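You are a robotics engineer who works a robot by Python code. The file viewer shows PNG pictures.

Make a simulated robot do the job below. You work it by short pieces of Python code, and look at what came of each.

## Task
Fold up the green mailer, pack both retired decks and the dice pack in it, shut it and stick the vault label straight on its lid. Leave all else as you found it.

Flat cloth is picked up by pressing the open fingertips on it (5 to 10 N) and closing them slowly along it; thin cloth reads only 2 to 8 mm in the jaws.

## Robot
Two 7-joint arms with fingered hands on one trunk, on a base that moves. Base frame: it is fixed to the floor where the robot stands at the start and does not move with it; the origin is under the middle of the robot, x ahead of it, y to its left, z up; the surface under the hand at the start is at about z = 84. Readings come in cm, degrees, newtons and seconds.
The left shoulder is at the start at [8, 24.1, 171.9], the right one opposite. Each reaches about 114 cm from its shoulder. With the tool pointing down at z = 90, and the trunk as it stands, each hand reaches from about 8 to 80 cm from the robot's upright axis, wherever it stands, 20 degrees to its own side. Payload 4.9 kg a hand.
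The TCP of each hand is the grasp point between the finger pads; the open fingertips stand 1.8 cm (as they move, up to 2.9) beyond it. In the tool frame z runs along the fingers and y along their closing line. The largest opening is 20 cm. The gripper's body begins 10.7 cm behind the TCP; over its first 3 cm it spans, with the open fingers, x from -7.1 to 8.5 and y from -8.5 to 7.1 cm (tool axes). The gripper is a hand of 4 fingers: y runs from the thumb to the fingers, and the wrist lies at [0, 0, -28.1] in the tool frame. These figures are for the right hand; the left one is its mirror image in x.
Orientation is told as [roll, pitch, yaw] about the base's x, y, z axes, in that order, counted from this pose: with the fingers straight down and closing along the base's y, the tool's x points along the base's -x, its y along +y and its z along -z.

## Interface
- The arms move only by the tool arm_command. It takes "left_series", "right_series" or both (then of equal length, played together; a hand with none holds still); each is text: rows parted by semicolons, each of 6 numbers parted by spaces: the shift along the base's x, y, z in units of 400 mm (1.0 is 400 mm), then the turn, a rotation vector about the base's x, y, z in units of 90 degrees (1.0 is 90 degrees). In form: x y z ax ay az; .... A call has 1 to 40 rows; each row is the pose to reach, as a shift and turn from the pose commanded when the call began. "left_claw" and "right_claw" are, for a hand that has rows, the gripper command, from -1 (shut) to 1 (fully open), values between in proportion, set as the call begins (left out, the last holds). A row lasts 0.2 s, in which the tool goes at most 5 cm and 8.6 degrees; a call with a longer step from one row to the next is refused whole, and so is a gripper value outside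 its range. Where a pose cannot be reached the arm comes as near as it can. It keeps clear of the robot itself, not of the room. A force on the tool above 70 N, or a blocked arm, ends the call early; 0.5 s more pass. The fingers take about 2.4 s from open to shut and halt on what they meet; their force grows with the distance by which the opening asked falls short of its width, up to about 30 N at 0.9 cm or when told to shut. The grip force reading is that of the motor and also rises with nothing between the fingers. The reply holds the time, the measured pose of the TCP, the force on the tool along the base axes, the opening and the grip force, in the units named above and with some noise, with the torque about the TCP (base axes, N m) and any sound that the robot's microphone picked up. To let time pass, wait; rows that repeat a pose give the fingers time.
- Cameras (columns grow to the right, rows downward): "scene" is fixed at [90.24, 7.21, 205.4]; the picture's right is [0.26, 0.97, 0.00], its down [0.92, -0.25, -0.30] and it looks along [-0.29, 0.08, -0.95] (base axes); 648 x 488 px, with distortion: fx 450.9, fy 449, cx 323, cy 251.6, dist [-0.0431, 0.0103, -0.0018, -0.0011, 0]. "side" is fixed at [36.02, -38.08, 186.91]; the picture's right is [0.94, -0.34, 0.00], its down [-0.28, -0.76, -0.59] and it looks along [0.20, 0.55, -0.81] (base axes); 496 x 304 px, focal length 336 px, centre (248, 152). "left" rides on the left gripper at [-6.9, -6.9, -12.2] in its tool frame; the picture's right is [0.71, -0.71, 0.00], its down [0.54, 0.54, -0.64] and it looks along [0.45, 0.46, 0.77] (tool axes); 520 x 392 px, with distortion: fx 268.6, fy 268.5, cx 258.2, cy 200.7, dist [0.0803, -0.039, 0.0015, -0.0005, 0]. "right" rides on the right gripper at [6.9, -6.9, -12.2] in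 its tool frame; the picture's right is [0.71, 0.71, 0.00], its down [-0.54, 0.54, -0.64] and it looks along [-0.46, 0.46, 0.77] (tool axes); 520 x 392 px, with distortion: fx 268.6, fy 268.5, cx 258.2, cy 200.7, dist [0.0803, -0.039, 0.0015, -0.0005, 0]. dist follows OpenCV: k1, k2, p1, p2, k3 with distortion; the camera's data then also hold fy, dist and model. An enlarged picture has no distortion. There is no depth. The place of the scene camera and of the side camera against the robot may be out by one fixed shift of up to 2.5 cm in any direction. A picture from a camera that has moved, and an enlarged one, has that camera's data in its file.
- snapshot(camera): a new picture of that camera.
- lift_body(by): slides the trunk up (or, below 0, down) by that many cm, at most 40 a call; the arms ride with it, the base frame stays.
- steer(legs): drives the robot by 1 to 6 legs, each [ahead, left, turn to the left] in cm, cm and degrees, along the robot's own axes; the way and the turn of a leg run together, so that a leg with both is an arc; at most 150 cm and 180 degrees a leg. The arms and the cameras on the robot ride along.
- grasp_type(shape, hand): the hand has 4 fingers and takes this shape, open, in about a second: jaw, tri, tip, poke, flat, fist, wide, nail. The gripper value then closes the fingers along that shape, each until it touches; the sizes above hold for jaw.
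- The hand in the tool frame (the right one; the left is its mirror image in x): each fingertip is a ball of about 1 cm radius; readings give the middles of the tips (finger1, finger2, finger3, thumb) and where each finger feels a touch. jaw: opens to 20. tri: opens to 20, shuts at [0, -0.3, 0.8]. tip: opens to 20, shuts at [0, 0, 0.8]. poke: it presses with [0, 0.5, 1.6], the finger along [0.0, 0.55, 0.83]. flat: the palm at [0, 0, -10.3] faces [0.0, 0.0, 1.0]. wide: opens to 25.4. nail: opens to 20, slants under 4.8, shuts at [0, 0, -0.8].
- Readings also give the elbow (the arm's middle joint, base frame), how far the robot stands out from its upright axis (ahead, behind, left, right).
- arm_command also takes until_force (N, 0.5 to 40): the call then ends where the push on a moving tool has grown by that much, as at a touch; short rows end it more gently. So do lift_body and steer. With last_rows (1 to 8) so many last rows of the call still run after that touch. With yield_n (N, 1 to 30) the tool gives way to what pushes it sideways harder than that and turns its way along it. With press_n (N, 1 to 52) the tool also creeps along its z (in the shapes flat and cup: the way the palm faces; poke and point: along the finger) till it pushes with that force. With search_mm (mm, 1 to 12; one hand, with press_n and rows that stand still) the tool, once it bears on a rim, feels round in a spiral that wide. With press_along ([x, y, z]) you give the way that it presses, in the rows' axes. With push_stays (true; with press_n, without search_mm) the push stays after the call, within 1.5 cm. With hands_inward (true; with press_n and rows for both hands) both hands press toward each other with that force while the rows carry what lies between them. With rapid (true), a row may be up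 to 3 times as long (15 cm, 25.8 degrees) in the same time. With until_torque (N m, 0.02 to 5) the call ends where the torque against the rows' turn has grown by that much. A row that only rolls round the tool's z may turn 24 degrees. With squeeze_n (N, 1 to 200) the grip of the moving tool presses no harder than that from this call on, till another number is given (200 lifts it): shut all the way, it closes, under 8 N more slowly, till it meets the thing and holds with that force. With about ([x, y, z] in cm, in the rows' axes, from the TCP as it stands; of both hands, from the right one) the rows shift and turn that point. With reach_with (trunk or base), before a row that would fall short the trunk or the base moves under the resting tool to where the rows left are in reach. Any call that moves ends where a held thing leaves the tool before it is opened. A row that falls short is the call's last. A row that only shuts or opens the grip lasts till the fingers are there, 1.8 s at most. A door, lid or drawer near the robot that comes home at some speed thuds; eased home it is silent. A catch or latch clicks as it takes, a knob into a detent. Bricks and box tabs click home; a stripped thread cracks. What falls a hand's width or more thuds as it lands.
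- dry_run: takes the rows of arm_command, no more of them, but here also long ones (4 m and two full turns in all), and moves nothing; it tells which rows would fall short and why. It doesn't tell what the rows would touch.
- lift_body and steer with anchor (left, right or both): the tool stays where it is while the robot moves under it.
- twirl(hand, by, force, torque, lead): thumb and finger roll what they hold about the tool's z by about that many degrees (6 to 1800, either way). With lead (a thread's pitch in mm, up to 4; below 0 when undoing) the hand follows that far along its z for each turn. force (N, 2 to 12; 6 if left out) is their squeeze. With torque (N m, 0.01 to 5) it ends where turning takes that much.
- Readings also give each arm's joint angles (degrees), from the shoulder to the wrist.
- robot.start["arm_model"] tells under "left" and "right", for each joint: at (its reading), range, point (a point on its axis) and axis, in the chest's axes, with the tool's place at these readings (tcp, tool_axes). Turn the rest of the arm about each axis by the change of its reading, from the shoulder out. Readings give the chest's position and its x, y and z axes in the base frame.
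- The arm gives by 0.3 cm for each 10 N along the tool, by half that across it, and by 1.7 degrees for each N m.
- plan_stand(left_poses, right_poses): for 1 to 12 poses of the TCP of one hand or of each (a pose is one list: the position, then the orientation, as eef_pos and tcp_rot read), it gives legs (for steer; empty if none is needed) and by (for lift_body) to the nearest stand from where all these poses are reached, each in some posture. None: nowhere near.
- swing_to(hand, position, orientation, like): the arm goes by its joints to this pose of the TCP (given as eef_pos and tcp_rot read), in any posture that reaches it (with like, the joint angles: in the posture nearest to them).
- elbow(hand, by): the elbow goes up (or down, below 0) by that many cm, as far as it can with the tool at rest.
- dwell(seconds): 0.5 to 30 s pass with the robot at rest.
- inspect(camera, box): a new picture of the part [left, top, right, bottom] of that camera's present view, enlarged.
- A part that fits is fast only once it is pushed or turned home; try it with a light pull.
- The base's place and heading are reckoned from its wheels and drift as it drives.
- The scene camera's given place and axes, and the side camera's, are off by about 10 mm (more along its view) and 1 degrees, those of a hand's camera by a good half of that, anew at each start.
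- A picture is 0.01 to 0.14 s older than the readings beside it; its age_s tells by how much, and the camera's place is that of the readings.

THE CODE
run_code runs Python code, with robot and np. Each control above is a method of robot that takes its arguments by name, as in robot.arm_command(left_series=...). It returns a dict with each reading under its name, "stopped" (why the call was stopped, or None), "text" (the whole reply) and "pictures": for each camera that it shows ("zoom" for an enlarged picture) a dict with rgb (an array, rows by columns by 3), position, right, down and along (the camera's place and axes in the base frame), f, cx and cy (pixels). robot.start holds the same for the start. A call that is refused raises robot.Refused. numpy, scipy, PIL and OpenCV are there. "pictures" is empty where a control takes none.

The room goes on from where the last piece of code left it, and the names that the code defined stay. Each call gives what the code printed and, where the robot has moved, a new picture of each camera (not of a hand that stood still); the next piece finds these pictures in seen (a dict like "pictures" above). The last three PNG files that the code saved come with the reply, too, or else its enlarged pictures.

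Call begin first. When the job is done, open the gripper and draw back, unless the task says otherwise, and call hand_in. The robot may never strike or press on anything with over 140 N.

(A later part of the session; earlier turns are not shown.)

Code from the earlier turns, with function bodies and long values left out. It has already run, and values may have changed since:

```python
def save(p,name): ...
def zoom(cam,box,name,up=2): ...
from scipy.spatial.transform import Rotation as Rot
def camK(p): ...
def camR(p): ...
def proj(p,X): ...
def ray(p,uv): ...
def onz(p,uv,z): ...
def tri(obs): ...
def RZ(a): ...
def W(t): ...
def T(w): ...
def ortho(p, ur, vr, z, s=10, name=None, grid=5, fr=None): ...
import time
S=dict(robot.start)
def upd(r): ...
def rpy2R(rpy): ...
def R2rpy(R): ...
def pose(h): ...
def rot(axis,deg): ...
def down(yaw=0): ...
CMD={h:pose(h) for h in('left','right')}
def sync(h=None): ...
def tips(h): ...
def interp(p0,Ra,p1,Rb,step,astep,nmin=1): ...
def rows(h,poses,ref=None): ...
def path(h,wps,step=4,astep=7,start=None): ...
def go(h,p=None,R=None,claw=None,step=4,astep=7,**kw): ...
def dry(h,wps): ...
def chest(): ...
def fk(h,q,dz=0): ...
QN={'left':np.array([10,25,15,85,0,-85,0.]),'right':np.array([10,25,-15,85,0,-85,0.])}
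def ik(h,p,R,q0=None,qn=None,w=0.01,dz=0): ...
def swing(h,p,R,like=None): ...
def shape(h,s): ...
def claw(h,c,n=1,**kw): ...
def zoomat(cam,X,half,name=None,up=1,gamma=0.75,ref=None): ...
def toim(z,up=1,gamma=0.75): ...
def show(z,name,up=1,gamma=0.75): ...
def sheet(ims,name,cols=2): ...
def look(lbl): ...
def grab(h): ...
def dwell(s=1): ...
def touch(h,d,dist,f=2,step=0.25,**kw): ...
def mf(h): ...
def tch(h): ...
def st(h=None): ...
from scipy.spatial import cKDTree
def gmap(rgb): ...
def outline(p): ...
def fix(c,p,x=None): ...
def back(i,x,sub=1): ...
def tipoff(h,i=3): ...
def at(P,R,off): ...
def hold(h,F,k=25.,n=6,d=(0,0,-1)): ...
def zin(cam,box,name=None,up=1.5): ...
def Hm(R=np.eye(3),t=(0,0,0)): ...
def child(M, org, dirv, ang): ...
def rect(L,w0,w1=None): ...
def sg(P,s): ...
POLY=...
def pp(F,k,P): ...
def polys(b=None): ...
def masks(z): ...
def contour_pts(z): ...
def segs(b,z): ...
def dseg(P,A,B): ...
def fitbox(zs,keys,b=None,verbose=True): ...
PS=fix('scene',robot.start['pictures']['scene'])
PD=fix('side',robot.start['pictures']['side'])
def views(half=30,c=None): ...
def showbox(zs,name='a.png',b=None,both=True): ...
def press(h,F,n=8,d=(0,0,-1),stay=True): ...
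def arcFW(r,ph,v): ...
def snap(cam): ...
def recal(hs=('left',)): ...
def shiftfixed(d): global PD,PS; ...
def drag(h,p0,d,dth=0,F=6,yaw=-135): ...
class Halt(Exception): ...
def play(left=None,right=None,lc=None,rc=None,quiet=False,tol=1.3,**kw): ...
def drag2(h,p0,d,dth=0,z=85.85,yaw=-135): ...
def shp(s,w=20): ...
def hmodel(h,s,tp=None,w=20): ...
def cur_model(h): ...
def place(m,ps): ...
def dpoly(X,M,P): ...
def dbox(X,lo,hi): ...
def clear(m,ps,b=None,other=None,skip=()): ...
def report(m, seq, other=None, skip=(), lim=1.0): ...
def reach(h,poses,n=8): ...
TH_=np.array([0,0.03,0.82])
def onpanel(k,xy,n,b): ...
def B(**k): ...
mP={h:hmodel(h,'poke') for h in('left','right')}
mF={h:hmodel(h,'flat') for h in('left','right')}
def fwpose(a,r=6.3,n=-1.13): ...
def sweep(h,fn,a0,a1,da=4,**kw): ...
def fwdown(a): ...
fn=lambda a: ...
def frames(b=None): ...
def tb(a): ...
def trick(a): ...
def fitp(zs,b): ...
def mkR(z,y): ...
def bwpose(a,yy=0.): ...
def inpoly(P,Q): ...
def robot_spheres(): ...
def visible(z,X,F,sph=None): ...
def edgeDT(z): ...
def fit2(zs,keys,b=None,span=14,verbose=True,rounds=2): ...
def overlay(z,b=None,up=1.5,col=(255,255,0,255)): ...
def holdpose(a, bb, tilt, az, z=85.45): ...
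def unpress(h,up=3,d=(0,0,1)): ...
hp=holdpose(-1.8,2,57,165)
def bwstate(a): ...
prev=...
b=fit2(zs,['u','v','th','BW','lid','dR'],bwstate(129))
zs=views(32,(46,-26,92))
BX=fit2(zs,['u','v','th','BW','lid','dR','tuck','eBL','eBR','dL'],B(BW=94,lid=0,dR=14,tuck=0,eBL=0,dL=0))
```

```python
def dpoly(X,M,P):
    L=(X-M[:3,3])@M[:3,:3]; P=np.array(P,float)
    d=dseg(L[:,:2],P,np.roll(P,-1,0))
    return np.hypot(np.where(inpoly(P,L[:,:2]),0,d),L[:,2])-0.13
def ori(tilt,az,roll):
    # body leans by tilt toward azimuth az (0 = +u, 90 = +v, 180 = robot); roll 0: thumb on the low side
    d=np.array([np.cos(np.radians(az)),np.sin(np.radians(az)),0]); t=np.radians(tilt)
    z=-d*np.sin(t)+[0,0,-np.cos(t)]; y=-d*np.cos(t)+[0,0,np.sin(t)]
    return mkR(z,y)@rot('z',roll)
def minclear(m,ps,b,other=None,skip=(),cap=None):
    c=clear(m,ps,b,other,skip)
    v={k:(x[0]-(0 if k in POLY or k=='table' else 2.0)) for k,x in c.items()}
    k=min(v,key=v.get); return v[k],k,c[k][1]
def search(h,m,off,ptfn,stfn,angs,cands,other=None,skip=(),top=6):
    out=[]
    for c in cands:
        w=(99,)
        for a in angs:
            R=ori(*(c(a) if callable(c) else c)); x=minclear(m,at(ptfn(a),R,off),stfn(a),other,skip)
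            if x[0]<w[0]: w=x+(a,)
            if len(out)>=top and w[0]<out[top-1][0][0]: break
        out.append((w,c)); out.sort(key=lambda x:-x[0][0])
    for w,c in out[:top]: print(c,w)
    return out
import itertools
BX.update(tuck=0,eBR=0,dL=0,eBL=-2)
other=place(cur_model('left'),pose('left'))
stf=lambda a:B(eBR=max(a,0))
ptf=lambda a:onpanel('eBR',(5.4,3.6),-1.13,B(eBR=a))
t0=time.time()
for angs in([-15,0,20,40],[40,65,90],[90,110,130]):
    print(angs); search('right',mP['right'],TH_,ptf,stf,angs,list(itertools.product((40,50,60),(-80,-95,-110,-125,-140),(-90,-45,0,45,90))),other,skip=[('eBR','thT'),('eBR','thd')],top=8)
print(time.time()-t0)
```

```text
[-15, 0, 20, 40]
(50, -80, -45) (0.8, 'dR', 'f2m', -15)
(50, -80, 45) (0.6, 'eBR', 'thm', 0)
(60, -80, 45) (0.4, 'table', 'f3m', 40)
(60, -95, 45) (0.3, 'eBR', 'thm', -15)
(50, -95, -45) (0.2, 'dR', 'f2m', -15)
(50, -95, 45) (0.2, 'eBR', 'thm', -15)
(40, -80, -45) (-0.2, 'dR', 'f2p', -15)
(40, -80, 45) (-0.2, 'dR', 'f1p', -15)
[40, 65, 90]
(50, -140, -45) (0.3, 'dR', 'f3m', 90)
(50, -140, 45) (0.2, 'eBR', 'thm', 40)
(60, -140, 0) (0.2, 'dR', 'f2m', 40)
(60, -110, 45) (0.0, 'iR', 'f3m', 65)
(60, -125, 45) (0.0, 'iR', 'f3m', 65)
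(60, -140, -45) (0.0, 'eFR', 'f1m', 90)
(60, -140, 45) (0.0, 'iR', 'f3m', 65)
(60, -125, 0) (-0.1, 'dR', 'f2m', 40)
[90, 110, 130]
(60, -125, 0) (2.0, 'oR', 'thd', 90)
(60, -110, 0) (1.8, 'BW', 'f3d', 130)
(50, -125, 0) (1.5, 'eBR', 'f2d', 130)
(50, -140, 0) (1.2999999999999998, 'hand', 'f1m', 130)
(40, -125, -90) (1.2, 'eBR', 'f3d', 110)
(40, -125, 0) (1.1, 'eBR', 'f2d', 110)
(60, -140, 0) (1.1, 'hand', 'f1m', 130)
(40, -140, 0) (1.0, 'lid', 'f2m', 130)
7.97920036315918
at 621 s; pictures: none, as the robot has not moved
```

```python
def fastclear(m,Rs,P,off,b,other=None,skip=()):
    # min clearance for many orientations at once
    X0,lab=m; n=len(X0); X=(np.einsum('kij,nj->kni',Rs,X0[:,:3]-off)+P).reshape(-1,3); rad=np.tile(X0[:,3],len(Rs))
    F=frames(b); best=np.full(len(X),3.0)
    def add(k,d):
        d=d-rad
        for s in skip:
            if s[0]==k or s[0]=='*': d=np.where(np.tile(np.char.startswith(lab,s[1]),len(Rs)),99,d)
        np.minimum(best,d,out=best)
    for k,Pl in POLY.items():
        L=(X-F[k][:3,3])@F[k][:3,:3]; Pl=np.array(Pl,float); lo,hi=Pl.min(0),Pl.max(0)
        d=dbox(L,(lo[0],lo[1],0),(hi[0],hi[1],0))-.13; near=d-rad<3
        if near.any() and len(Pl)>4: d[near]=dpoly(X[near],F[k],Pl)
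        add(k,d)
    add('table',dbox(X,(38.8,-83,78),(107,120,84.03))); add('wall',np.minimum(X[:,1]+84.5,107.5-X[:,0])-2)
    add('disp',dbox(X,(50,9,84),(65,24,94))-1.5)
    c=T(np.r_[S['robot x, y, heading'][:2],0]); add('column',np.hypot(X[:,0]-c[0],X[:,1]-c[1])-22)
    if other is not None:
        Y=other[0]; dd,ii=cKDTree(Y[:,:3]).query(X,k=4); add('hand',(dd-Y[ii,3]).min(1)-1.5)
    return best.reshape(len(Rs),n).min(1)
def dp(m,off,ptfn,stfn,angs,tilts,azs,rolls,other=None,skip=(),maxstep=22,cap=1.5,w=0.012):
    C=list(itertools.product(tilts,azs,rolls)); Rs=np.array([ori(*c) for c in C]); q=Rot.from_matrix(Rs).as_quat()
    D=np.degrees(2*np.arccos(np.clip(np.abs(q@q.T),0,1))); D=np.where(D>maxstep,1e6,w*D**2/10)
    cl=[fastclear(m,Rs,ptfn(a),off,stfn(a),other,skip) for a in angs]
    cost=lambda c:np.maximum(cap-c,0)**2+4*np.maximum(0.3-c,0)
    J=cost(cl[0]); bp=[]
    for c in cl[1:]:
        M=J[:,None]+D; bp.append(M.argmin(0)); J=M.min(0)+cost(c)
    i=J.argmin(); idx=[i]
    for p_ in bp[::-1]: i=p_[i]; idx.append(i)
    idx=idx[::-1]
    for a,i,c in zip(angs,idx,cl): print(a,C[i],minclear(m,at(ptfn(a),Rs[i],off),stfn(a),other,skip))
    from scipy.spatial.transform import Slerp
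    sl=Slerp(np.arange(len(angs)),Rot.from_matrix(Rs[idx])); A=np.array(angs,float); sgn=np.sign(A[-1]-A[0])
    Rf=lambda a:sl(np.interp(sgn*a,sgn*A,np.arange(len(A)))).as_matrix()
    fn=lambda a:at(ptfn(a),Rf(a),off); fn.R=Rf
    return fn
t0=time.time()
angs=[-15,5,25,45,65,85,105,130]
ptf=lambda a:onpanel('eBR',(5.4,3.6),-1.13,B(eBR=a))
earBR=dp(mP['right'],TH_,ptf,stf,angs,range(35,70,6),range(-170,-59,10),range(-90,91,15),other,skip=[('eBR','thT'),('eBR','thd'),('eBR','thm')])
reach('right',[earBR(a) for a in angs]); print(time.time()-t0)
```

```text
-15 (65, -140, 15) (1.3, 'eBR', 'f1T')
5 (65, -140, 15) (1.3, 'eBR', 'f2T')
25 (65, -140, 15) (1.4, 'dR', 'f2m')
45 (65, -150, 15) (1.2, 'dR', 'f2m')
65 (65, -150, 15) (1.8, 'eBR', 'f1T')
85 (65, -150, 15) (1.8, 'eFR', 'thp')
105 (65, -150, 15) (1.7, 'oR', 'thp')
130 (65, -150, 15) (1.0, 'hand', 'f1m')
right (row,err,q4,q6,q7,col,elbow v) [(0, np.float64(0.0), 64, -48, -86, 28, -51), (1, np.float64(0.0), 66, -49, -87, 27, -51), (2, np.float64(0.0), 69, -50, -87, 26, -50), (3, np.float64(0.0), 75, -38, -85, 23, -48), (4, np.float64(0.0), 76, -37, -85, 22, -47), (5, np.float64(0.0), 77, -35, -85, 21, -47), (6, np.float64(0.0), 77, -32, -85, 21, -47), (7, np.float64(0.0), 77, -29, -84, 21, -47)]
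2.6095800399780273
at 621 s; pictures: none, as the robot has not moved
```

```python
ptf=lambda a:onpanel('eBR',(np.interp(a,[0,60,130],[6.0,5.6,5.4]),3.6),-1.13,B(eBR=a))
angs=[-5,10,25,45,65,85,105,130]
earBR=dp(mP['right'],TH_,ptf,stf,angs,range(35,70,6),range(-170,-59,10),range(-90,91,15),other,skip=[('eBR','thT'),('eBR','thd')])
reach('right',[earBR(a) for a in angs])
for a in angs: print(a,clear(mP['right'],earBR(a),stf(a),other,skip=[('eBR','thT')])['eBR'],end=';')
p,R=earBR(-5)
ap=path('right',[((52,-53,97),R),(p+[0.5,-6,1],R),(p+[0.5,-1,0],R),(p,R)],step=1.5)
print(); report(mP['right'],[(x,BX) for x in ap],other)
```

```text
-5 (65, -90, 15) (1.5, 'eBR', 'thm')
10 (65, -100, 15) (1.4, 'eBR', 'thm')
25 (65, -110, 15) (1.4, 'eBR', 'thm')
45 (65, -120, 0) (1.0, 'dR', 'f2m')
65 (65, -120, 0) (1.7, 'sR', 'thm')
85 (65, -120, 0) (1.6, 'oR', 'thp')
105 (65, -120, 0) (1.6, 'eFR', 'cam')
130 (59, -120, 0) (2.0, 'eBR', 'f2d')
right (row,err,q4,q6,q7,col,elbow v) [(0, np.float64(3.0), 11, -83, -119, 50, -60), (1, np.float64(0.0), 17, -81, -115, 47, -59), (2, np.float64(0.0), 45, -78, -102, 38, -56), (3, np.float64(0.0), 59, -71, -110, 31, -53), (4, np.float64(0.0), 61, -70, -110, 30, -52), (5, np.float64(0.0), 63, -68, -109, 29, -51), (6, np.float64(0.0), 64, -66, -108, 28, -51), (7, np.float64(0.0), 70, -62, -99, 27, -50)]
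-5 (0.3, 'thd');10 (-0.2, 'thd');25 (-0.2, 'thd');45 (0.1, 'thd');65 (0.4, 'thd');85 (0.7, 'thd');105 (0.8, 'thd');130 (0.8, 'thd');
{'eBR': (0.3, 'thd', 15), 'wall': (1.2, 'wrist', 4)}
at 621 s; pictures: none, as the robot has not moved
```

```python
earBR=dp(mP['right'],TH_,ptf,stf,angs,range(47,66,6),range(-170,-119,10),range(-45,46,15),other,skip=[('eBR','thT'),('eBR','thd')])
reach('right',[earBR(a) for a in angs])
for a in angs: print(a,clear(mP['right'],earBR(a),stf(a),other,skip=[('eBR','thT')])['eBR'],end=';')
p,R=earBR(-5)
ap=path('right',[((50,-52,96),R),(p+[0.5,-4,1],R),(p+[0.5,-1,0],R),(p,R)],step=1.5)
print(); report(mP['right'],[(x,BX) for x in ap],other); reach('right',ap,5)
```

```text
-5 (65, -120, 0) (0.8, 'eBR', 'thm')
10 (65, -120, 15) (1.0, 'eBR', 'thm')
25 (65, -120, 15) (1.1, 'eBR', 'thm')
45 (65, -130, 0) (1.2, 'dR', 'f2m')
65 (59, -130, 0) (2.0, 'eBR', 'thm')
85 (59, -130, 0) (2.0, 'oR', 'thd')
105 (59, -130, 0) (2.0, 'base', 'thd')
130 (59, -130, 0) (2.1, 'base', 'thd')
right (row,err,q4,q6,q7,col,elbow v) [(0, np.float64(0.0), 49, -69, -112, 36, -55), (1, np.float64(0.0), 52, -70, -96, 34, -54), (2, np.float64(0.0), 55, -71, -96, 33, -54), (3, np.float64(0.0), 66, -61, -106, 28, -51), (4, np.float64(0.0), 73, -59, -97, 26, -50), (5, np.float64(0.0), 75, -57, -96, 25, -49), (6, np.float64(0.0), 75, -55, -95, 24, -49), (7, np.float64(0.0), 75, -52, -93, 24, -49)]
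-5 (-0.4, 'thd');10 (-0.6, 'thd');25 (-0.3, 'thd');45 (-0.0, 'thd');65 (0.3, 'thd');85 (0.6, 'thd');105 (0.7, 'thd');130 (0.8, 'thd');
{'eBR': (-0.4, 'thd', 15), 'iR': (0.9, 'cam', 14)}
right (row,err,q4,q6,q7,col,elbow v) [(0, np.float64(0.0), 70, -94, -103, 39, -57), (4, np.float64(0.0), 68, -85, -102, 35, -55), (8, np.float64(0.0), 59, -78, -107, 35, -55), (11, np.float64(0.0), 48, -73, -112, 37, -56), (15, np.float64(0.0), 49, -69, -112, 36, -55)]
at 621 s; pictures: none, as the robot has not moved
```

```python
def goto(h,wps,step=2,astep=6,**kw): return play(**{h:path(h,wps,step,astep)},**kw)
goto('right',[((50,-52,96),R),(p+[0.5,-4,1],R)]); st('right')
goto('right',[(p+[0.8,-1,0],R),(p,R)],step=0.7)
prev=-5
for a in(45,90,126):
    sweep('right',earBR,prev,a,da=4); prev=a; dwell(.6); F=mf('right'); print(a,F,round(np.linalg.norm(F),2),tch('right'),mf('left'))
zs=views(24,(46,-30,90)); b=fit2(zs,['BW','eBR','dR'],B(eBR=124))
sweep('right',earBR,126,70,da=5); go('right',CMD['right'][0]+[-4,-6,4],step=1.5)
zs2=views(24,(46,-30,90))+[snap('right')]; BX=fit2(zs2,['u','v','th','BW','lid','eBR','dR'],B(eBR=88))
sheet([overlay(z,b,648/z['rgb'].shape[1]) for z in zs]+[overlay(z,BX,648/z['rgb'].shape[1]) for z in zs2],'a.png',2)
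```

```text
R p [ 52.71 -48.46  89.02] rpy [ 64.8   0.1 -29.9] F [ 0.32 -0.26 -0.1 ] w 0.02 gf 0.0 elb [ 15. -49. 125.] q [ -15   24   76   50   34  -88 -124] 
45 [ 3.09 -1.52  2.14] 4.05 {'th': [46.76, -42.83, 87.36]} [-2.55 -1.91 18.73]
90 [-0.   -0.74  0.1 ] 0.74 {'th': [45.39, -37.83, 86.76]} [-1.75  0.22 18.62]
126 [ 0.01 -0.78  0.31] 0.84 {'th': [45.95, -34.65, 86.84]} [-2.04 -1.48 18.74]
fit {'BW': 90.9, 'eBR': 124.4, 'dR': 12.8} inl 0.71
fit {'u': 43.7, 'v': -26.3, 'th': 0.2, 'BW': 89.9, 'lid': 2.4, 'eBR': 85.5, 'dR': 13.5} inl 0.6
at 640 s; pictures: scene, right, side, a.png
```

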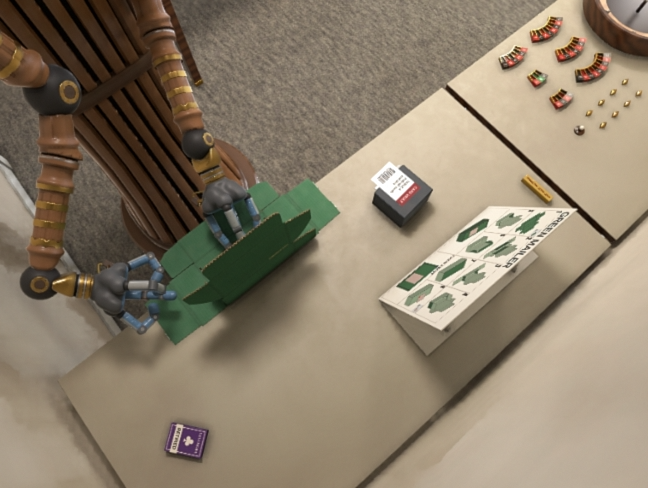

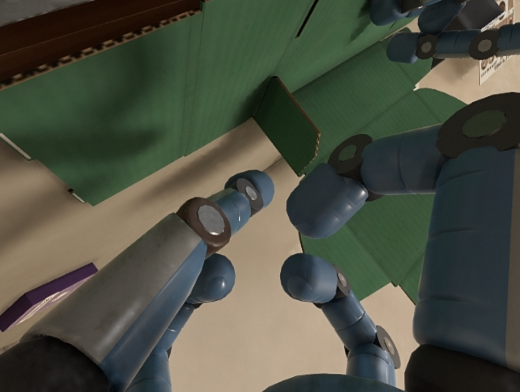

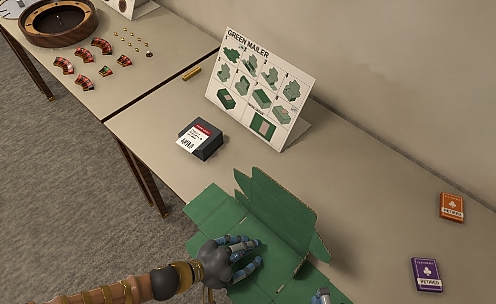

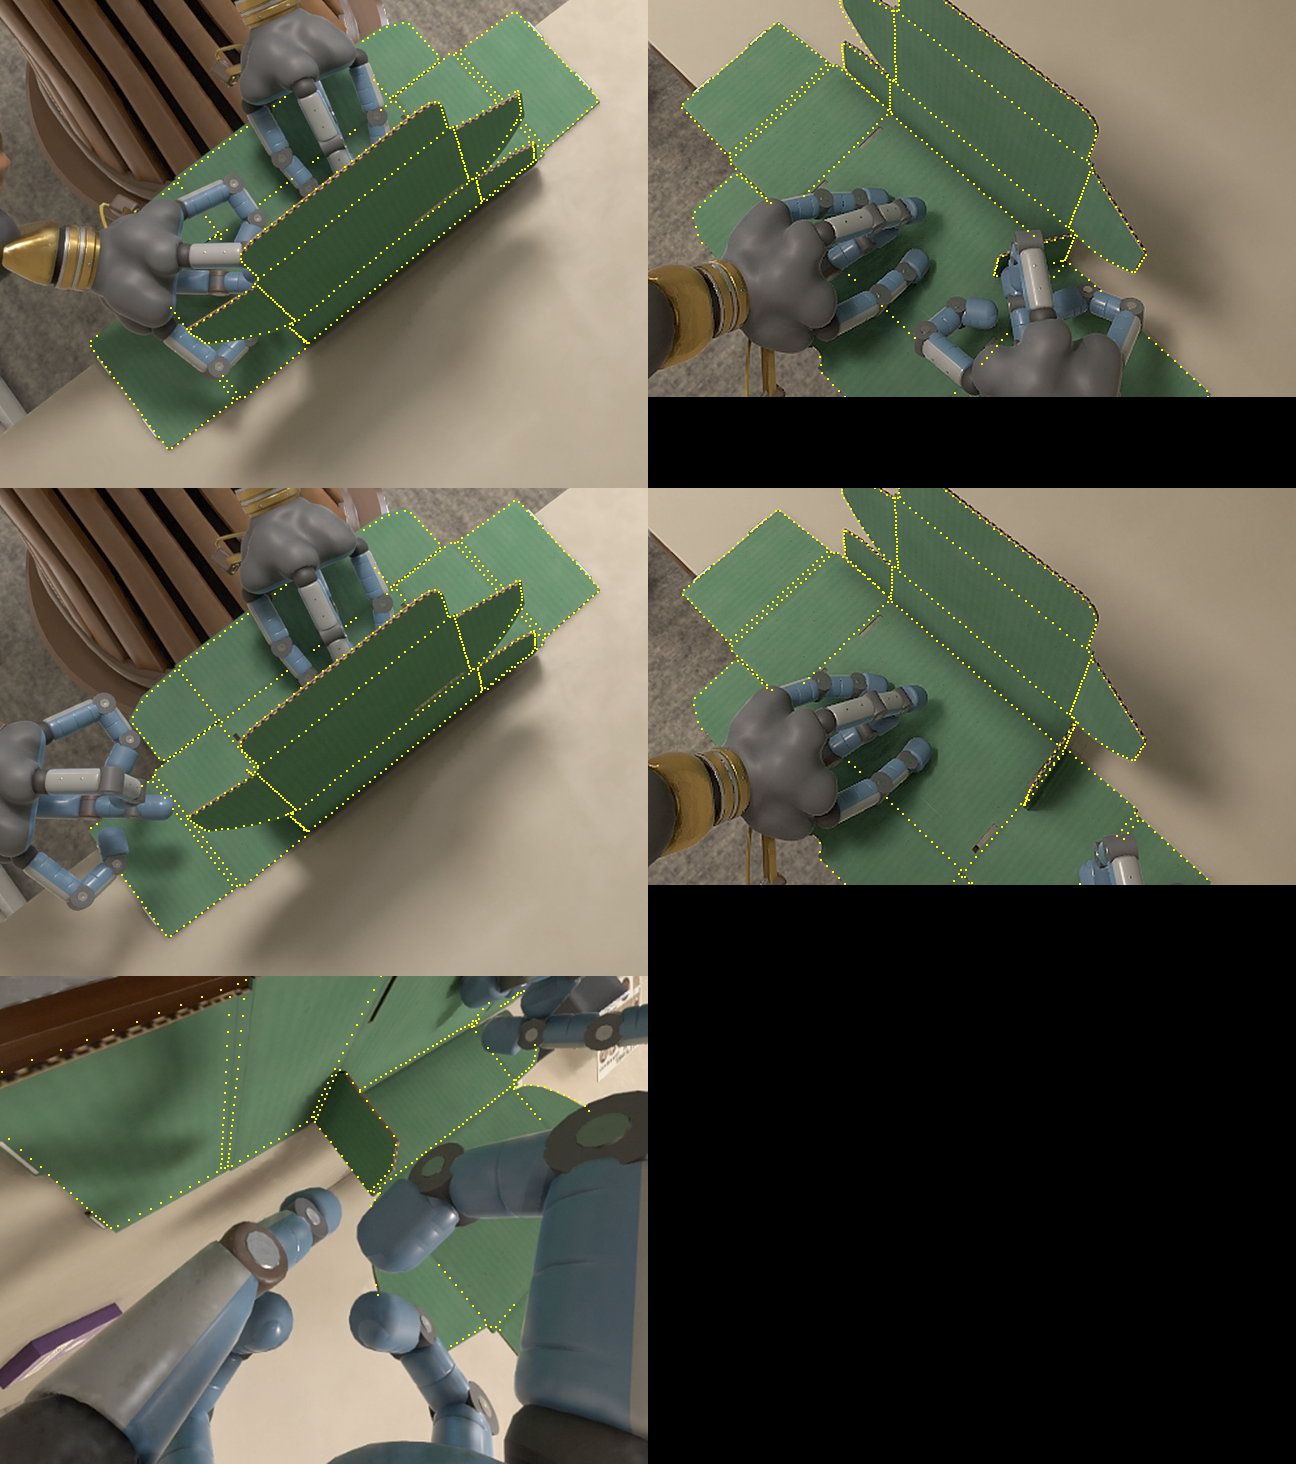

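```python
go('right',*earBR(75),step=1.5); sweep('right',earBR,75,133,da=4); dwell(.5); sweep('right',earBR,133,72,da=5); go('right',CMD['right'][0]+[-4,-6,4],step=1.5)
zs=views(24,(46,-30,90))+[snap('right')]; BX=fit2(zs,['BW','lid','eBR'],B(eBR=90),rounds=1)
unpress('left',4); go('left',CMD['left'][0]+[-3,12,4]); shape('left','poke')
shape('right','flat')
hp=holdpose(-1.8,-2,55,-165)
go('right',hp[0]+[-1,-4,6],hp[1]); go('right',hp[0]+[0,0,0.3],step=1.5); press('right',16); st()
other=place(cur_model('right'),pose('right'))
stf=lambda a:B(eBL=max(a,-2))
ptf=lambda a:onpanel('eBL',(np.interp(a,[0,60,130],[6.0,5.6,5.4]),-3.6),-1.13,B(eBL=a))
angs=[-7,10,25,45,65,85,105,133]
earBL=dp(mP['left'],TH_,ptf,stf,angs,range(47,66,6),range(120,171,10),range(-45,46,15),other,skip=[('eBL','thT'),('eBL','thd')])
reach('left',[earBL(a) for a in angs])
p,R=earBL(-7)
ap=path('left',[((42,-2,98),R),(p+[0.5,4,3],R),(p+[0.8,1,0],R),(p,R)],step=1.5)
report(mP['left'],[(x,BX) for x in ap],other); reach('left',ap,5)
```

```text
fit {'BW': 89.7, 'lid': 1.8, 'eBR': 93.5} inl 0.62
  >> right hand out of reach, approached as far as the arm can: row 4 (row 4: joint 3 at its end (1 is at the shoulder); short by 1.5 cm and 4.0 degrees)
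Traceback (most recent call last):
  File "code62", line 7, in <module>
    go('right',hp[0]+[-1,-4,6],hp[1]); go('right',hp[0]+[0,0,0.3],step=1.5); press('right',16); st()
    ~~^^^^^^^^^^^^^^^^^^^^^^^^^^^^^^^
  File "code8", line 70, in go
    return play(**k,**kw)
  File "code37", line 29, in play
    raise Halt(txt)
Halt: right hand out of reach, approached as far as the arm can: row 4 (row 4: joint 3 at its end (1 is at the shoulder); short by 1.5 cm and 4.0 degrees)
at 658 s; pictures: scene, right, left, side, 686_zoom.png, 687_zoom.png
```

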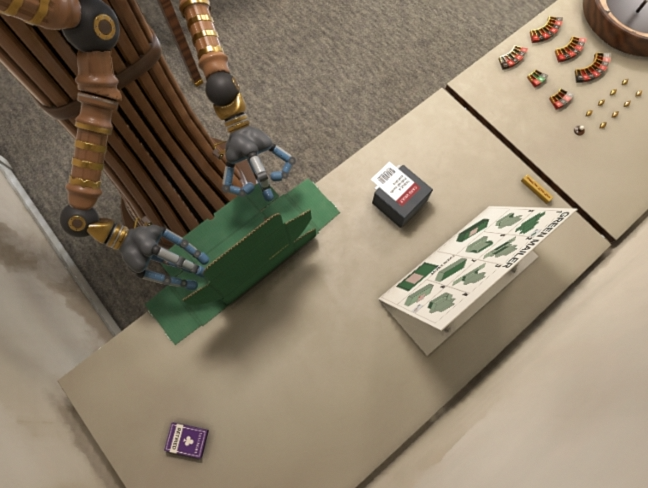

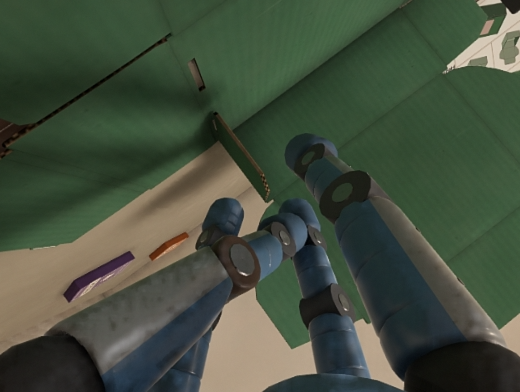

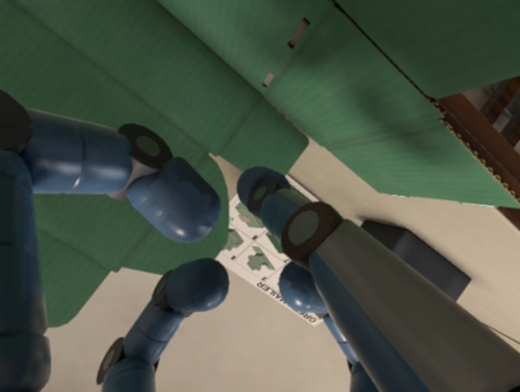

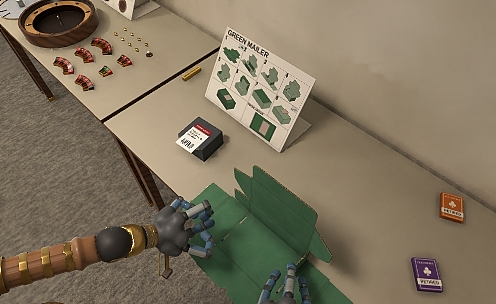

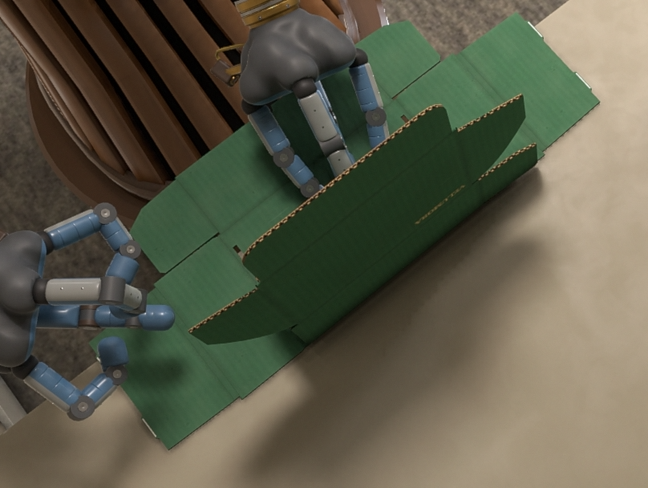

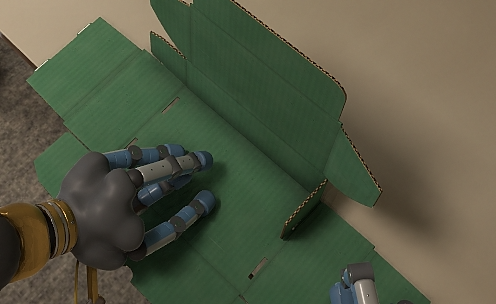

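```python
st()
go('right',CMD['right'][0]+[0,-8,5]); st('right')
p,R=CMD['right']; q,e=ik('right',p,R,q0=np.r_[QN['right'][:6],S['right_joint angles'][6]]); print(q,e)
p2=np.array([36,-50,101.]); R2=ori(30,-150,0)
q,e=ik('right',p2,R2); print(q,e,fk('right',q)[2][3])
# look at the joint-space way there
q0=np.array(S['right_joint angles'])
for t in np.linspace(0,1,7):
    P,RR,pts=fk('right',q0+(q-q0)*t); print(P,pts[3],minclear(mF['right'],(P,RR),BX))
```

```text
L p [ 36.94 -11.88  94.05] rpy [  56.9    0.1 -104.8] F [-0.43 -0.68 -0.1 ] w 0.0 gf 0.2 elb [-22.   8. 125.] q [-26 -30   6 104 -14 -17  20] 
R p [ 40.17 -39.18  92.18] rpy [ 56.7   0.5 -59.5] F [ 0.19 -0.31  0.  ] w 19.55 gf 0.0 elb [ -1. -23. 130.] q [ -86   41  147   97   37  -73 -112] 
R p [ 40.32 -47.39  97.17] rpy [ 56.4   0.4 -59.5] F [ 0.37 -0.62 -0.5 ] w 19.55 gf 0.0 elb [ -0. -26. 128.] q [ -83   37  145  104   36  -83 -104] 
[ 22.91 -22.35  -1.5  103.57  54.17 -53.98 -74.67] 0.009207810178611454
[ 18.38 -19.98  -3.21 119.59  20.18 -78.57 -45.96] 0.008402986265024132 [-16.02 -45.95 122.42]
[ 39.94 -47.32  97.28] [ -0.12 -26.28 127.99] (5.6, 'dR', 'f2T')
[ 51.   -59.59 107.72] [  5.45 -34.21 125.18] (9.4, 'wall', 'wrist')
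[ 54.89 -67.84 115.11] [  6.47 -42.41 123.19] (4.1, 'wall', 'wrist')
[ 54.1 -71.1 116.8] [  3.41 -48.89 121.84] (3.0, 'wall', 'wrist')
[ 49.87 -69.51 112.86] [ -2.57 -52.12 121.11] (5.3, 'wall', 'palm')
[ 43.11 -62.65 106.07] [ -9.72 -51.18 121.19] (11.4, 'wall', 'wrist')
[ 36.01 -50.   101.  ] [-16.02 -45.95 122.42] (9.7, 'dR', 'f2T')
at 659 s; pictures: scene, right, side
```

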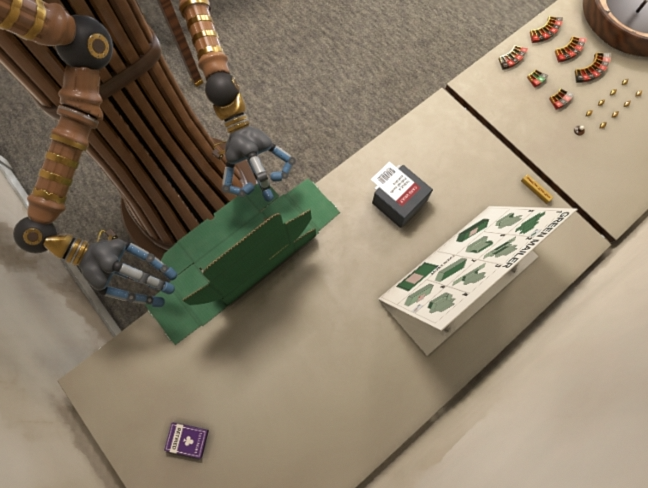

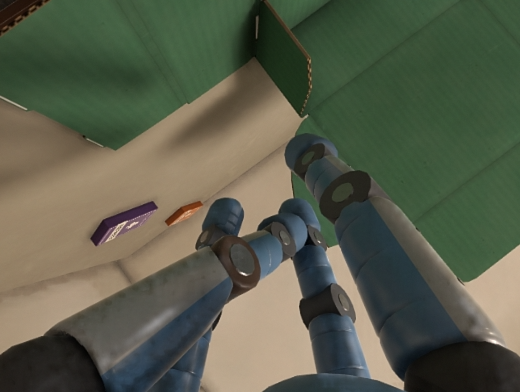

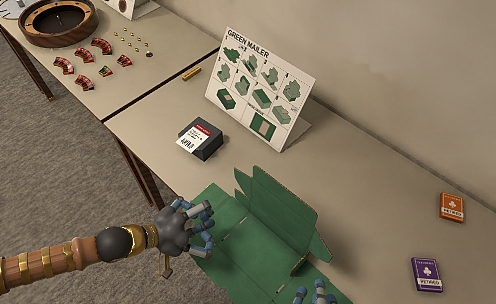

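```python
go('right',(48,-54,100),ori(25,-150,0)); st('right')
for i in range(2):
    r=upd(robot.elbow(hand='right',by=-10)); print([l for l in r['text'].split('\n') if not l.startswith(('left','right_','chest','robot','stands','trunk','t:'))]); st('right')
```

```text
R p [ 48.24 -53.95  99.94] rpy [ 24.7  -0.2 -59.9] F [-0.24  0.44 -0.7 ] w 19.55 gf 0.0 elb [  6. -34. 126.] q [-68  27 106 104  -2 -87 -72] 
['right hand out of reach, approached as far as the arm can: row 1']
R p [ 48.3  -54.12  99.89] rpy [ 24.9  -0.4 -60.1] F [ 0.18 -0.08 -0.4 ] w 19.55 gf 0.1 elb [ -0. -43. 122.] q [-82  10 104 104  10 -86 -54] 
['right hand out of reach, approached as far as the arm can: row 1']
R p [ 48.3  -54.1   99.88] rpy [ 24.9  -0.3 -59.9] F [-0.25 -0.77  0.  ] w 19.55 gf 0.0 elb [ -2. -47. 121.] q [-96   5 114 104  14 -84 -48]
at 664 s; pictures: scene, right, side
```

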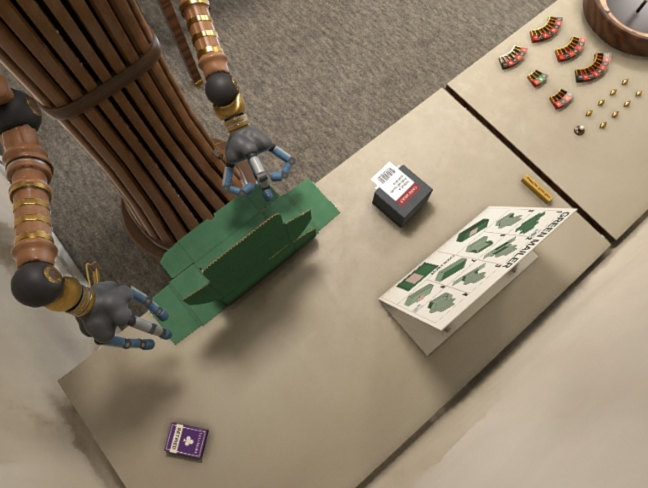

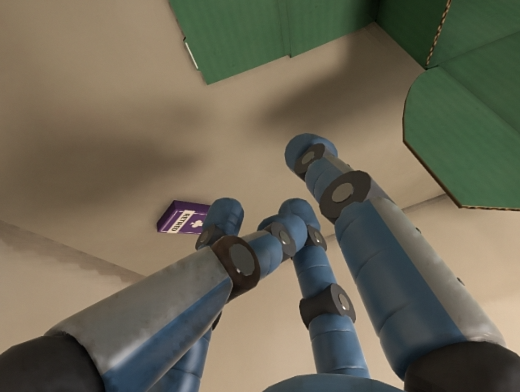

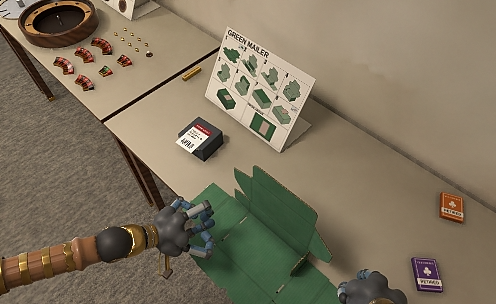

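```python
sync('right')
def unwind(h,p=None,R=None,force=False):
    p=CMD[h][0] if p is None else np.array(p,float); R=CMD[h][1] if R is None else R
    q0=np.array(S[h+'_joint angles'],float)
    q,e=ik(h,p,R,q0=np.r_[QN[h][:6],q0[6]],w=0.02)
    dev=0;cl=99
    for t in np.linspace(0,1,9):
        P,RR,pts=fk(h,q0+(q-q0)*t); dev=max(dev,np.linalg.norm(P-(CMD[h][0]+(p-CMD[h][0])*t))); cl=min(cl,minclear(cur_model(h),(P,RR),BX)[0])
    print('unwind',h,q.round(),'dev',round(dev,1),'clear',cl)
    if e<0.3 and cl>3: swing(h,p,R,like=q); st(h)
unwind('right')
```

```text
unwind right [ 19.  -1.  -6. 103.  16. -83. -43.] dev 3.8 clear 6.0
R p [ 48.37 -54.07  99.96] rpy [ 24.8  -0.2 -60.1] F [ 0.15 -0.62 -0.1 ] w 19.55 gf 0.1 elb [ -2. -51. 121.] q [ 12  -2   2 103  17 -83 -42]
at 672 s; pictures: scene, side
```

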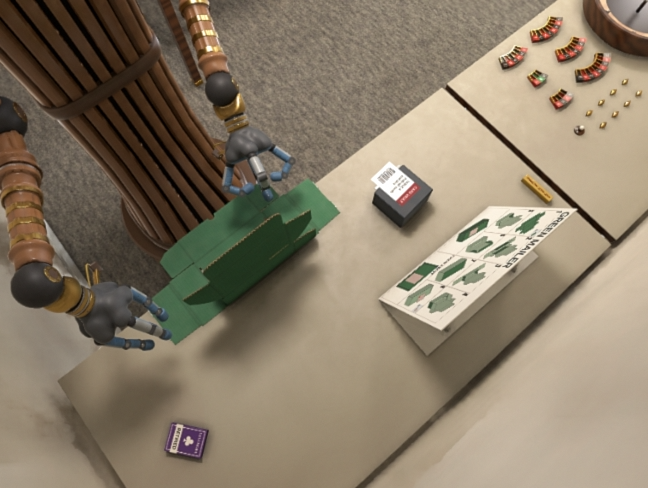

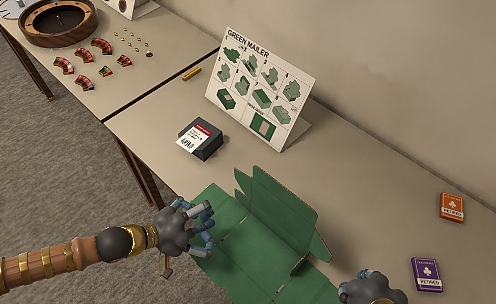

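```python
OTH={'left':'right','right':'left'}
def oth(h): return place(cur_model(OTH[h]),pose(OTH[h]))
def sgo(h,wps,lim=0.4,skip=(),step=2.5,astep=6,b=None,**kw):
    P=path(h,wps,1.0,4); m=cur_model(h); o=oth(h)
    c0=minclear(m,CMD[h],b or BX,o,skip)[0]
    w=min((minclear(m,x,b or BX,o,skip)+(i,len(P)) for i,x in enumerate(P)))
    if w[0]<min(lim,c0-0.15): raise Halt('path not clear %s'%(w,))
    r=robot.dry_run(**{h+'_series':rows(h,path(h,wps,6,12)[:40])})
    if 'every row is in reach' not in r['text']: raise Halt(r['text'])
    return goto(h,wps,step,astep,**kw)
TIPS=[('base','f1T'),('base','f3T'),('base','f2T'),('base','f1d'),('base','f3d'),('base','f2d'),('table','f1T'),('table','f3T'),('table','f2T'),('table','f1d'),('table','f3d'),('table','f2d')]
hp=holdpose(-0.5,-3,32,-160)
sgo('right',[((32,-44,97),hp[1]),(hp[0]+[-4,-1,7],hp[1])]); shape('right','flat'); sgo('right',[(hp[0]+[0,0,0.3],hp[1])],skip=TIPS,step=1.5); press('right',16); st()
other=oth('left')
stf=lambda a:B(eBL=max(a,-2))
ptf=lambda a:onpanel('eBL',(np.interp(a,[0,60,130],[6.0,5.6,5.4]),-3.6),-1.13,B(eBL=a))
angs=[-7,10,25,45,65,85,105,133]
earBL=dp(mP['left'],TH_,ptf,stf,angs,range(47,66,6),range(120,171,10),range(-45,46,15),other,skip=[('eBL','thT'),('eBL','thd')])
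reach('left',[earBL(a) for a in angs])
```

```text
L p [ 36.88 -11.79  93.99] rpy [  57.     0.1 -104.8] F [-0.07  0.01 -0.06] w 0.0 gf 0.1 elb [-22.   7. 125.] q [-26 -30   6 103 -14 -17  20] 
R p [ 41.87 -29.91  86.84] rpy [ 32.9  -0.6 -69.9] F [-2.73 -1.48 13.15] w 19.55 gf 0.0 elb [-11. -47. 121.] q [ 10 -12 -27  91  -4 -47  -4] {'f1': [42.28, -26.53, 84.33], 'f3': [44.61, -32.66, 84.35]}
-7 (53, 130, 45) (0.9, 'eBL', 'f2T')
10 (53, 130, 45) (1.2, 'eBL', 'thm')
25 (53, 130, 45) (1.4, 'eBL', 'f2T')
45 (53, 130, 45) (1.3, 'eBL', 'f2T')
65 (53, 130, 45) (1.4, 'eBL', 'f2T')
85 (53, 140, 45) (1.4, 'oL', 'f1d')
105 (53, 140, 45) (1.4, 'base', 'f1d')
133 (53, 150, 45) (1.4, 'base', 'f1d')
left (row,err,q4,q6,q7,col,elbow v) [(0, np.float64(0.1), 68, 27, 57, 47, 18), (1, np.float64(0.1), 71, 31, 58, 45, 17), (2, np.float64(0.0), 73, 59, 46, 27, -1), (3, np.float64(0.0), 76, 58, 47, 26, -1), (4, np.float64(0.0), 78, 56, 48, 26, -1), (5, np.float64(0.0), 83, 42, 60, 25, -1), (6, np.float64(0.0), 83, 40, 62, 25, -1), (7, np.float64(0.0), 85, 27, 83, 24, -1)]
at 680 s; pictures: scene, right, side
```

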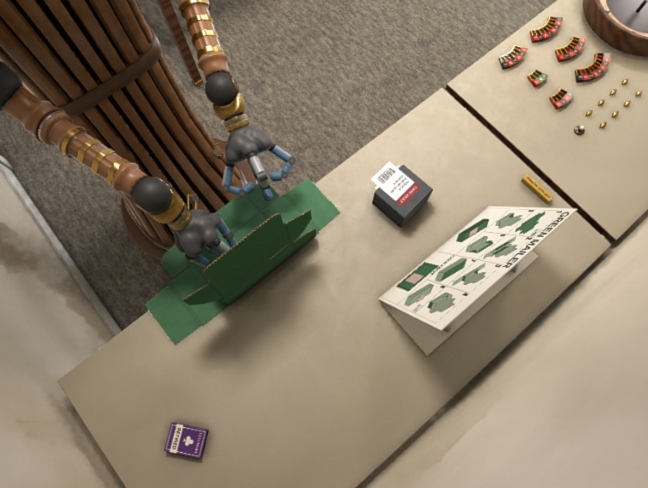

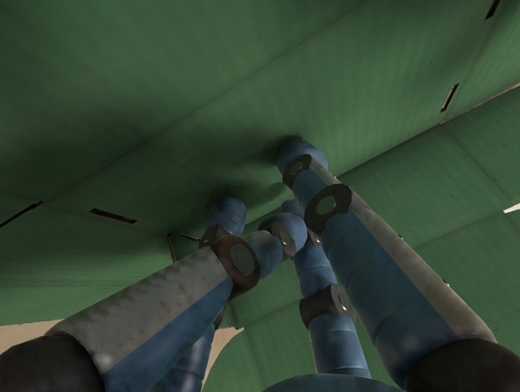

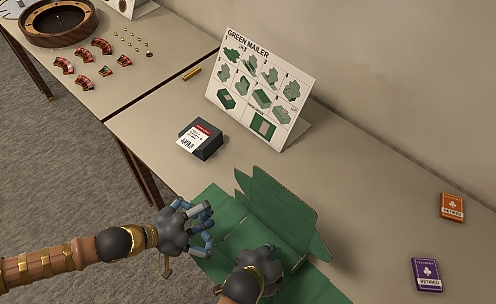

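```python
p,R=earBL(-7)
sgo('left',[((38,-5,97),ori(35,150,0)),((44,-1,97),ori(40,130,20)),(p+[0.5,4,3],R)]); st('left')
sgo('left',[(p+[0.8,1,0],R),(p,R)],step=0.7,skip=[('eBL','th')])
prev=-7
for a in(45,90,131):
    sweep('left',earBL,prev,a,da=4); prev=a; dwell(.6); F=mf('left'); print(a,F,round(np.linalg.norm(F),2),tch('left'),mf('right'))
sweep('left',earBL,131,70,da=5); go('left',CMD['left'][0]+[-3,6,4],step=1.5); st('left')
zs=views(24,(46,-24,90))+[snap('left')]; BX=fit2(zs,['u','v','th','BW','lid','eBL','eBR','dL'],B(eBL=90)); showbox(zs,both=False)
```

```text
Traceback (most recent call last):
  File "code67", line 3, in <module>
    sgo('left',[((38,-5,97),ori(35,150,0)),((44,-1,97),ori(40,130,20)),(p+[0.5,4,3],R)]); st('left')
    ~~~^^^^^^^^^^^^^^^^^^^^^^^^^^^^^^^^^^^^^^^^^^^^^^^^^^^^^^^^^^^^^^^^^^^^^^^^^^^^^^^^^
  File "code66", line 8, in sgo
    if w[0]<min(lim,c0-0.15): raise Halt('path not clear %s'%(w,))
                              ^^^^^^^^^^^^^^^^^^^^^^^^^^^^^^^^^^^^
Halt: path not clear (-0.6000000000000001, 'disp', 'palm', 29, 30)
at 680 s; pictures: none, as the robot has not moved
```

```python
za=fix('scene',zoomat('scene',(56,17,89),10,ref=PS)); zb=fix('side',zoomat('side',(56,17,89),10,ref=PD))
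show(za,'a.png',1.5); show(zb,'b.png',2)
```

```text
at 680 s; pictures: a.png, b.png
```

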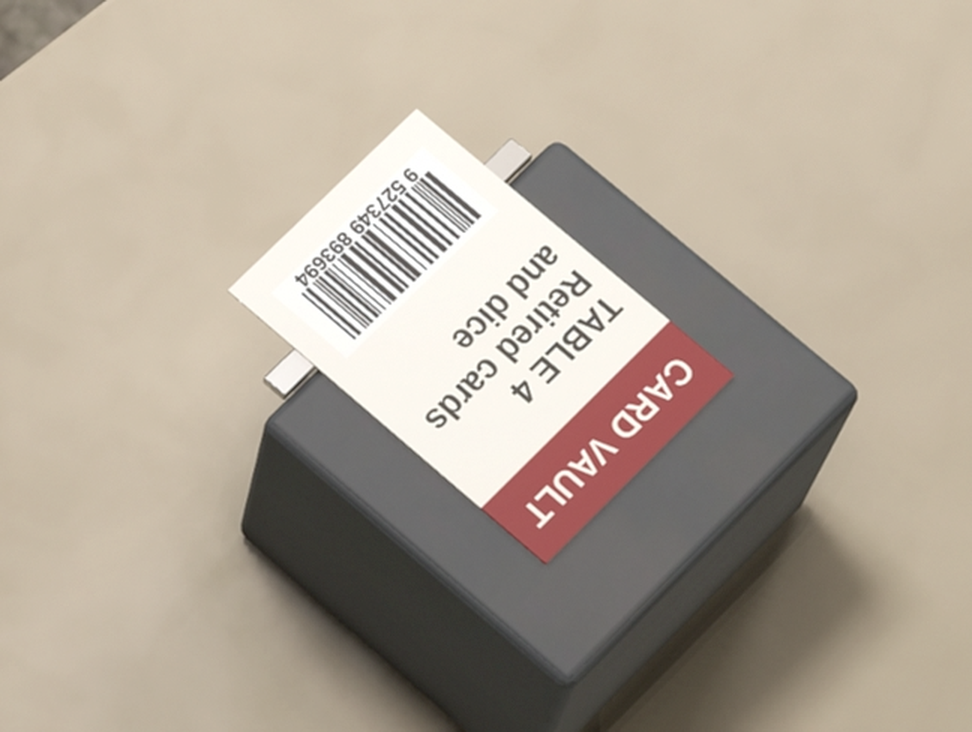

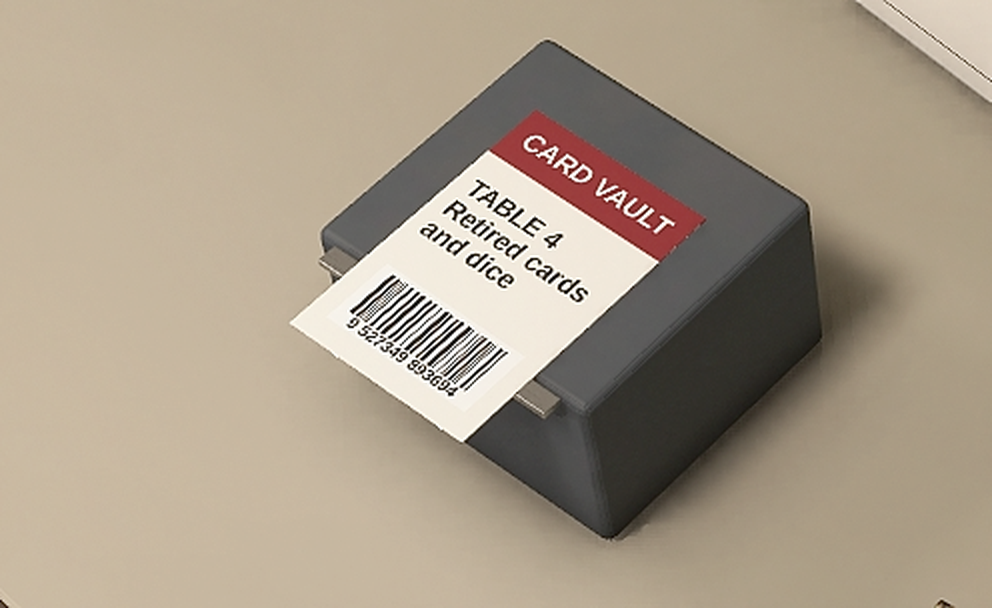

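```python
def tri2(a,b,za=za,zb=zb,ka=1.5,kb=2):
    X,r=tri([(za,(np.array(a)+.5)/ka-.5),(zb,(np.array(b)+.5)/kb-.5)]); return T(X),r
LAB=[]
for n,a,b in[('label FL',(416,109),(289,323)),('label FR',(229,291),(464,443)),('label BR',(545,564),(707,219)),('label BL',(735,376),(538,111)),('disp FL',(556,143),(322,236)),('disp FR',(266,421),(586,415)),('disp BR',(566,685),(808,203)),('disp BL',(857,393),(545,40)),('foot FR',(243,540),(611,539)),('bar L',(513,139),(319,258)),('bar R',(264,377),(547,407))]:
    X,r=tri2(a,b); print(n,X,r)
    if n.startswith('label'): LAB.append(X)
LAB=np.array(LAB); print(np.linalg.norm(LAB-np.roll(LAB,1,0),axis=1))
```

```text
label FL [49.9  19.68 91.34] [0.06 0.06]
label FR [50.65 12.21 91.33] [0.1 0.1]
label BR [61.81 13.23 91.37] [0.08 0.08]
label BL [61.15 20.72 91.26] [0.13 0.13]
disp FL [53.01 21.98 90.96] [0.11 0.11]
disp FR [54.04 10.48 91.1 ] [0.14 0.14]
disp BR [64.59 11.42 91.22] [0.05 0.05]
disp BL [63.52 23.02 90.99] [0.07 0.07]
foot FR [54.26 10.51 83.8 ] [0.02 0.02]
bar L [52.24 21.07 91.28] [0.07 0.07]
bar R [53.19 11.14 91.67] [0.06 0.06]
[11.3   7.51 11.21  7.52]
at 680 s; pictures: none, as the robot has not moved
```

```python
DISP=((49.8,10.3,84),(64.7,23.1,91.5))
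_dbox=dbox
def dbox(X,lo,hi):
    if tuple(lo)==(50,9,84): lo,hi=DISP
    return _dbox(X,lo,hi)
sgo('left',[((38,-5,97),ori(35,150,0)),((44,-2,97),ori(40,130,20)),(p+[0.5,3.5,3],R)]); st('left')
sgo('left',[(p+[0.8,1,0],R),(p,R)],step=0.7,skip=[('eBL','th')])
prev=-7
for a in(45,90,131):
    sweep('left',earBL,prev,a,da=4); prev=a; dwell(.6); F=mf('left'); print(a,F,round(np.linalg.norm(F),2),tch('left'),mf('right'))
sweep('left',earBL,131,70,da=5); go('left',CMD['left'][0]+[-3,6,4],step=1.5); st('left')
zs=views(24,(46,-24,90))+[snap('left')]; BX=fit2(zs,['u','v','th','BW','lid','eBL','eBR','dL'],B(eBL=90)); showbox(zs,both=False)
```

```text
L p [52.8  -5.06 91.09] rpy [  43.2   34.4 -171.4] F [ 0.73  1.09 -0.5 ] w 0.0 gf 0.0 elb [  2.  20. 127.] q [ -99  -32   72   74   90  -33 -120] 
45 [ 0.49  0.4  -0.05] 0.63 {'th': [47.07, -10.46, 87.47]} [-4.18 -2.36 15.87]
90 [-0.31  0.88 -0.34] 0.99 {'th': [45.51, -14.61, 87.67]} [-4.21 -1.01 15.62]
131 [-0.55  0.63  0.02] 0.83 {'th': [46.72, -18.09, 87.55]} [-2.99 -1.7  15.72]
L p [42.74 -5.48 91.9 ] rpy [  43.1   34.2 -168.8] F [-0.08 -0.4   0.1 ] w 0.0 gf 0.0 elb [ -7.  23. 129.] q [ -78  -37   50   90   81  -26 -109] 
fit {'u': 43.7, 'v': -26.4, 'th': 0.3, 'BW': 90.4, 'lid': 0.6, 'eBL': 90.4, 'eBR': 92.9, 'dL': -1.8} inl 0.64
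at 702 s; pictures: scene, right, left, side, a.png
```

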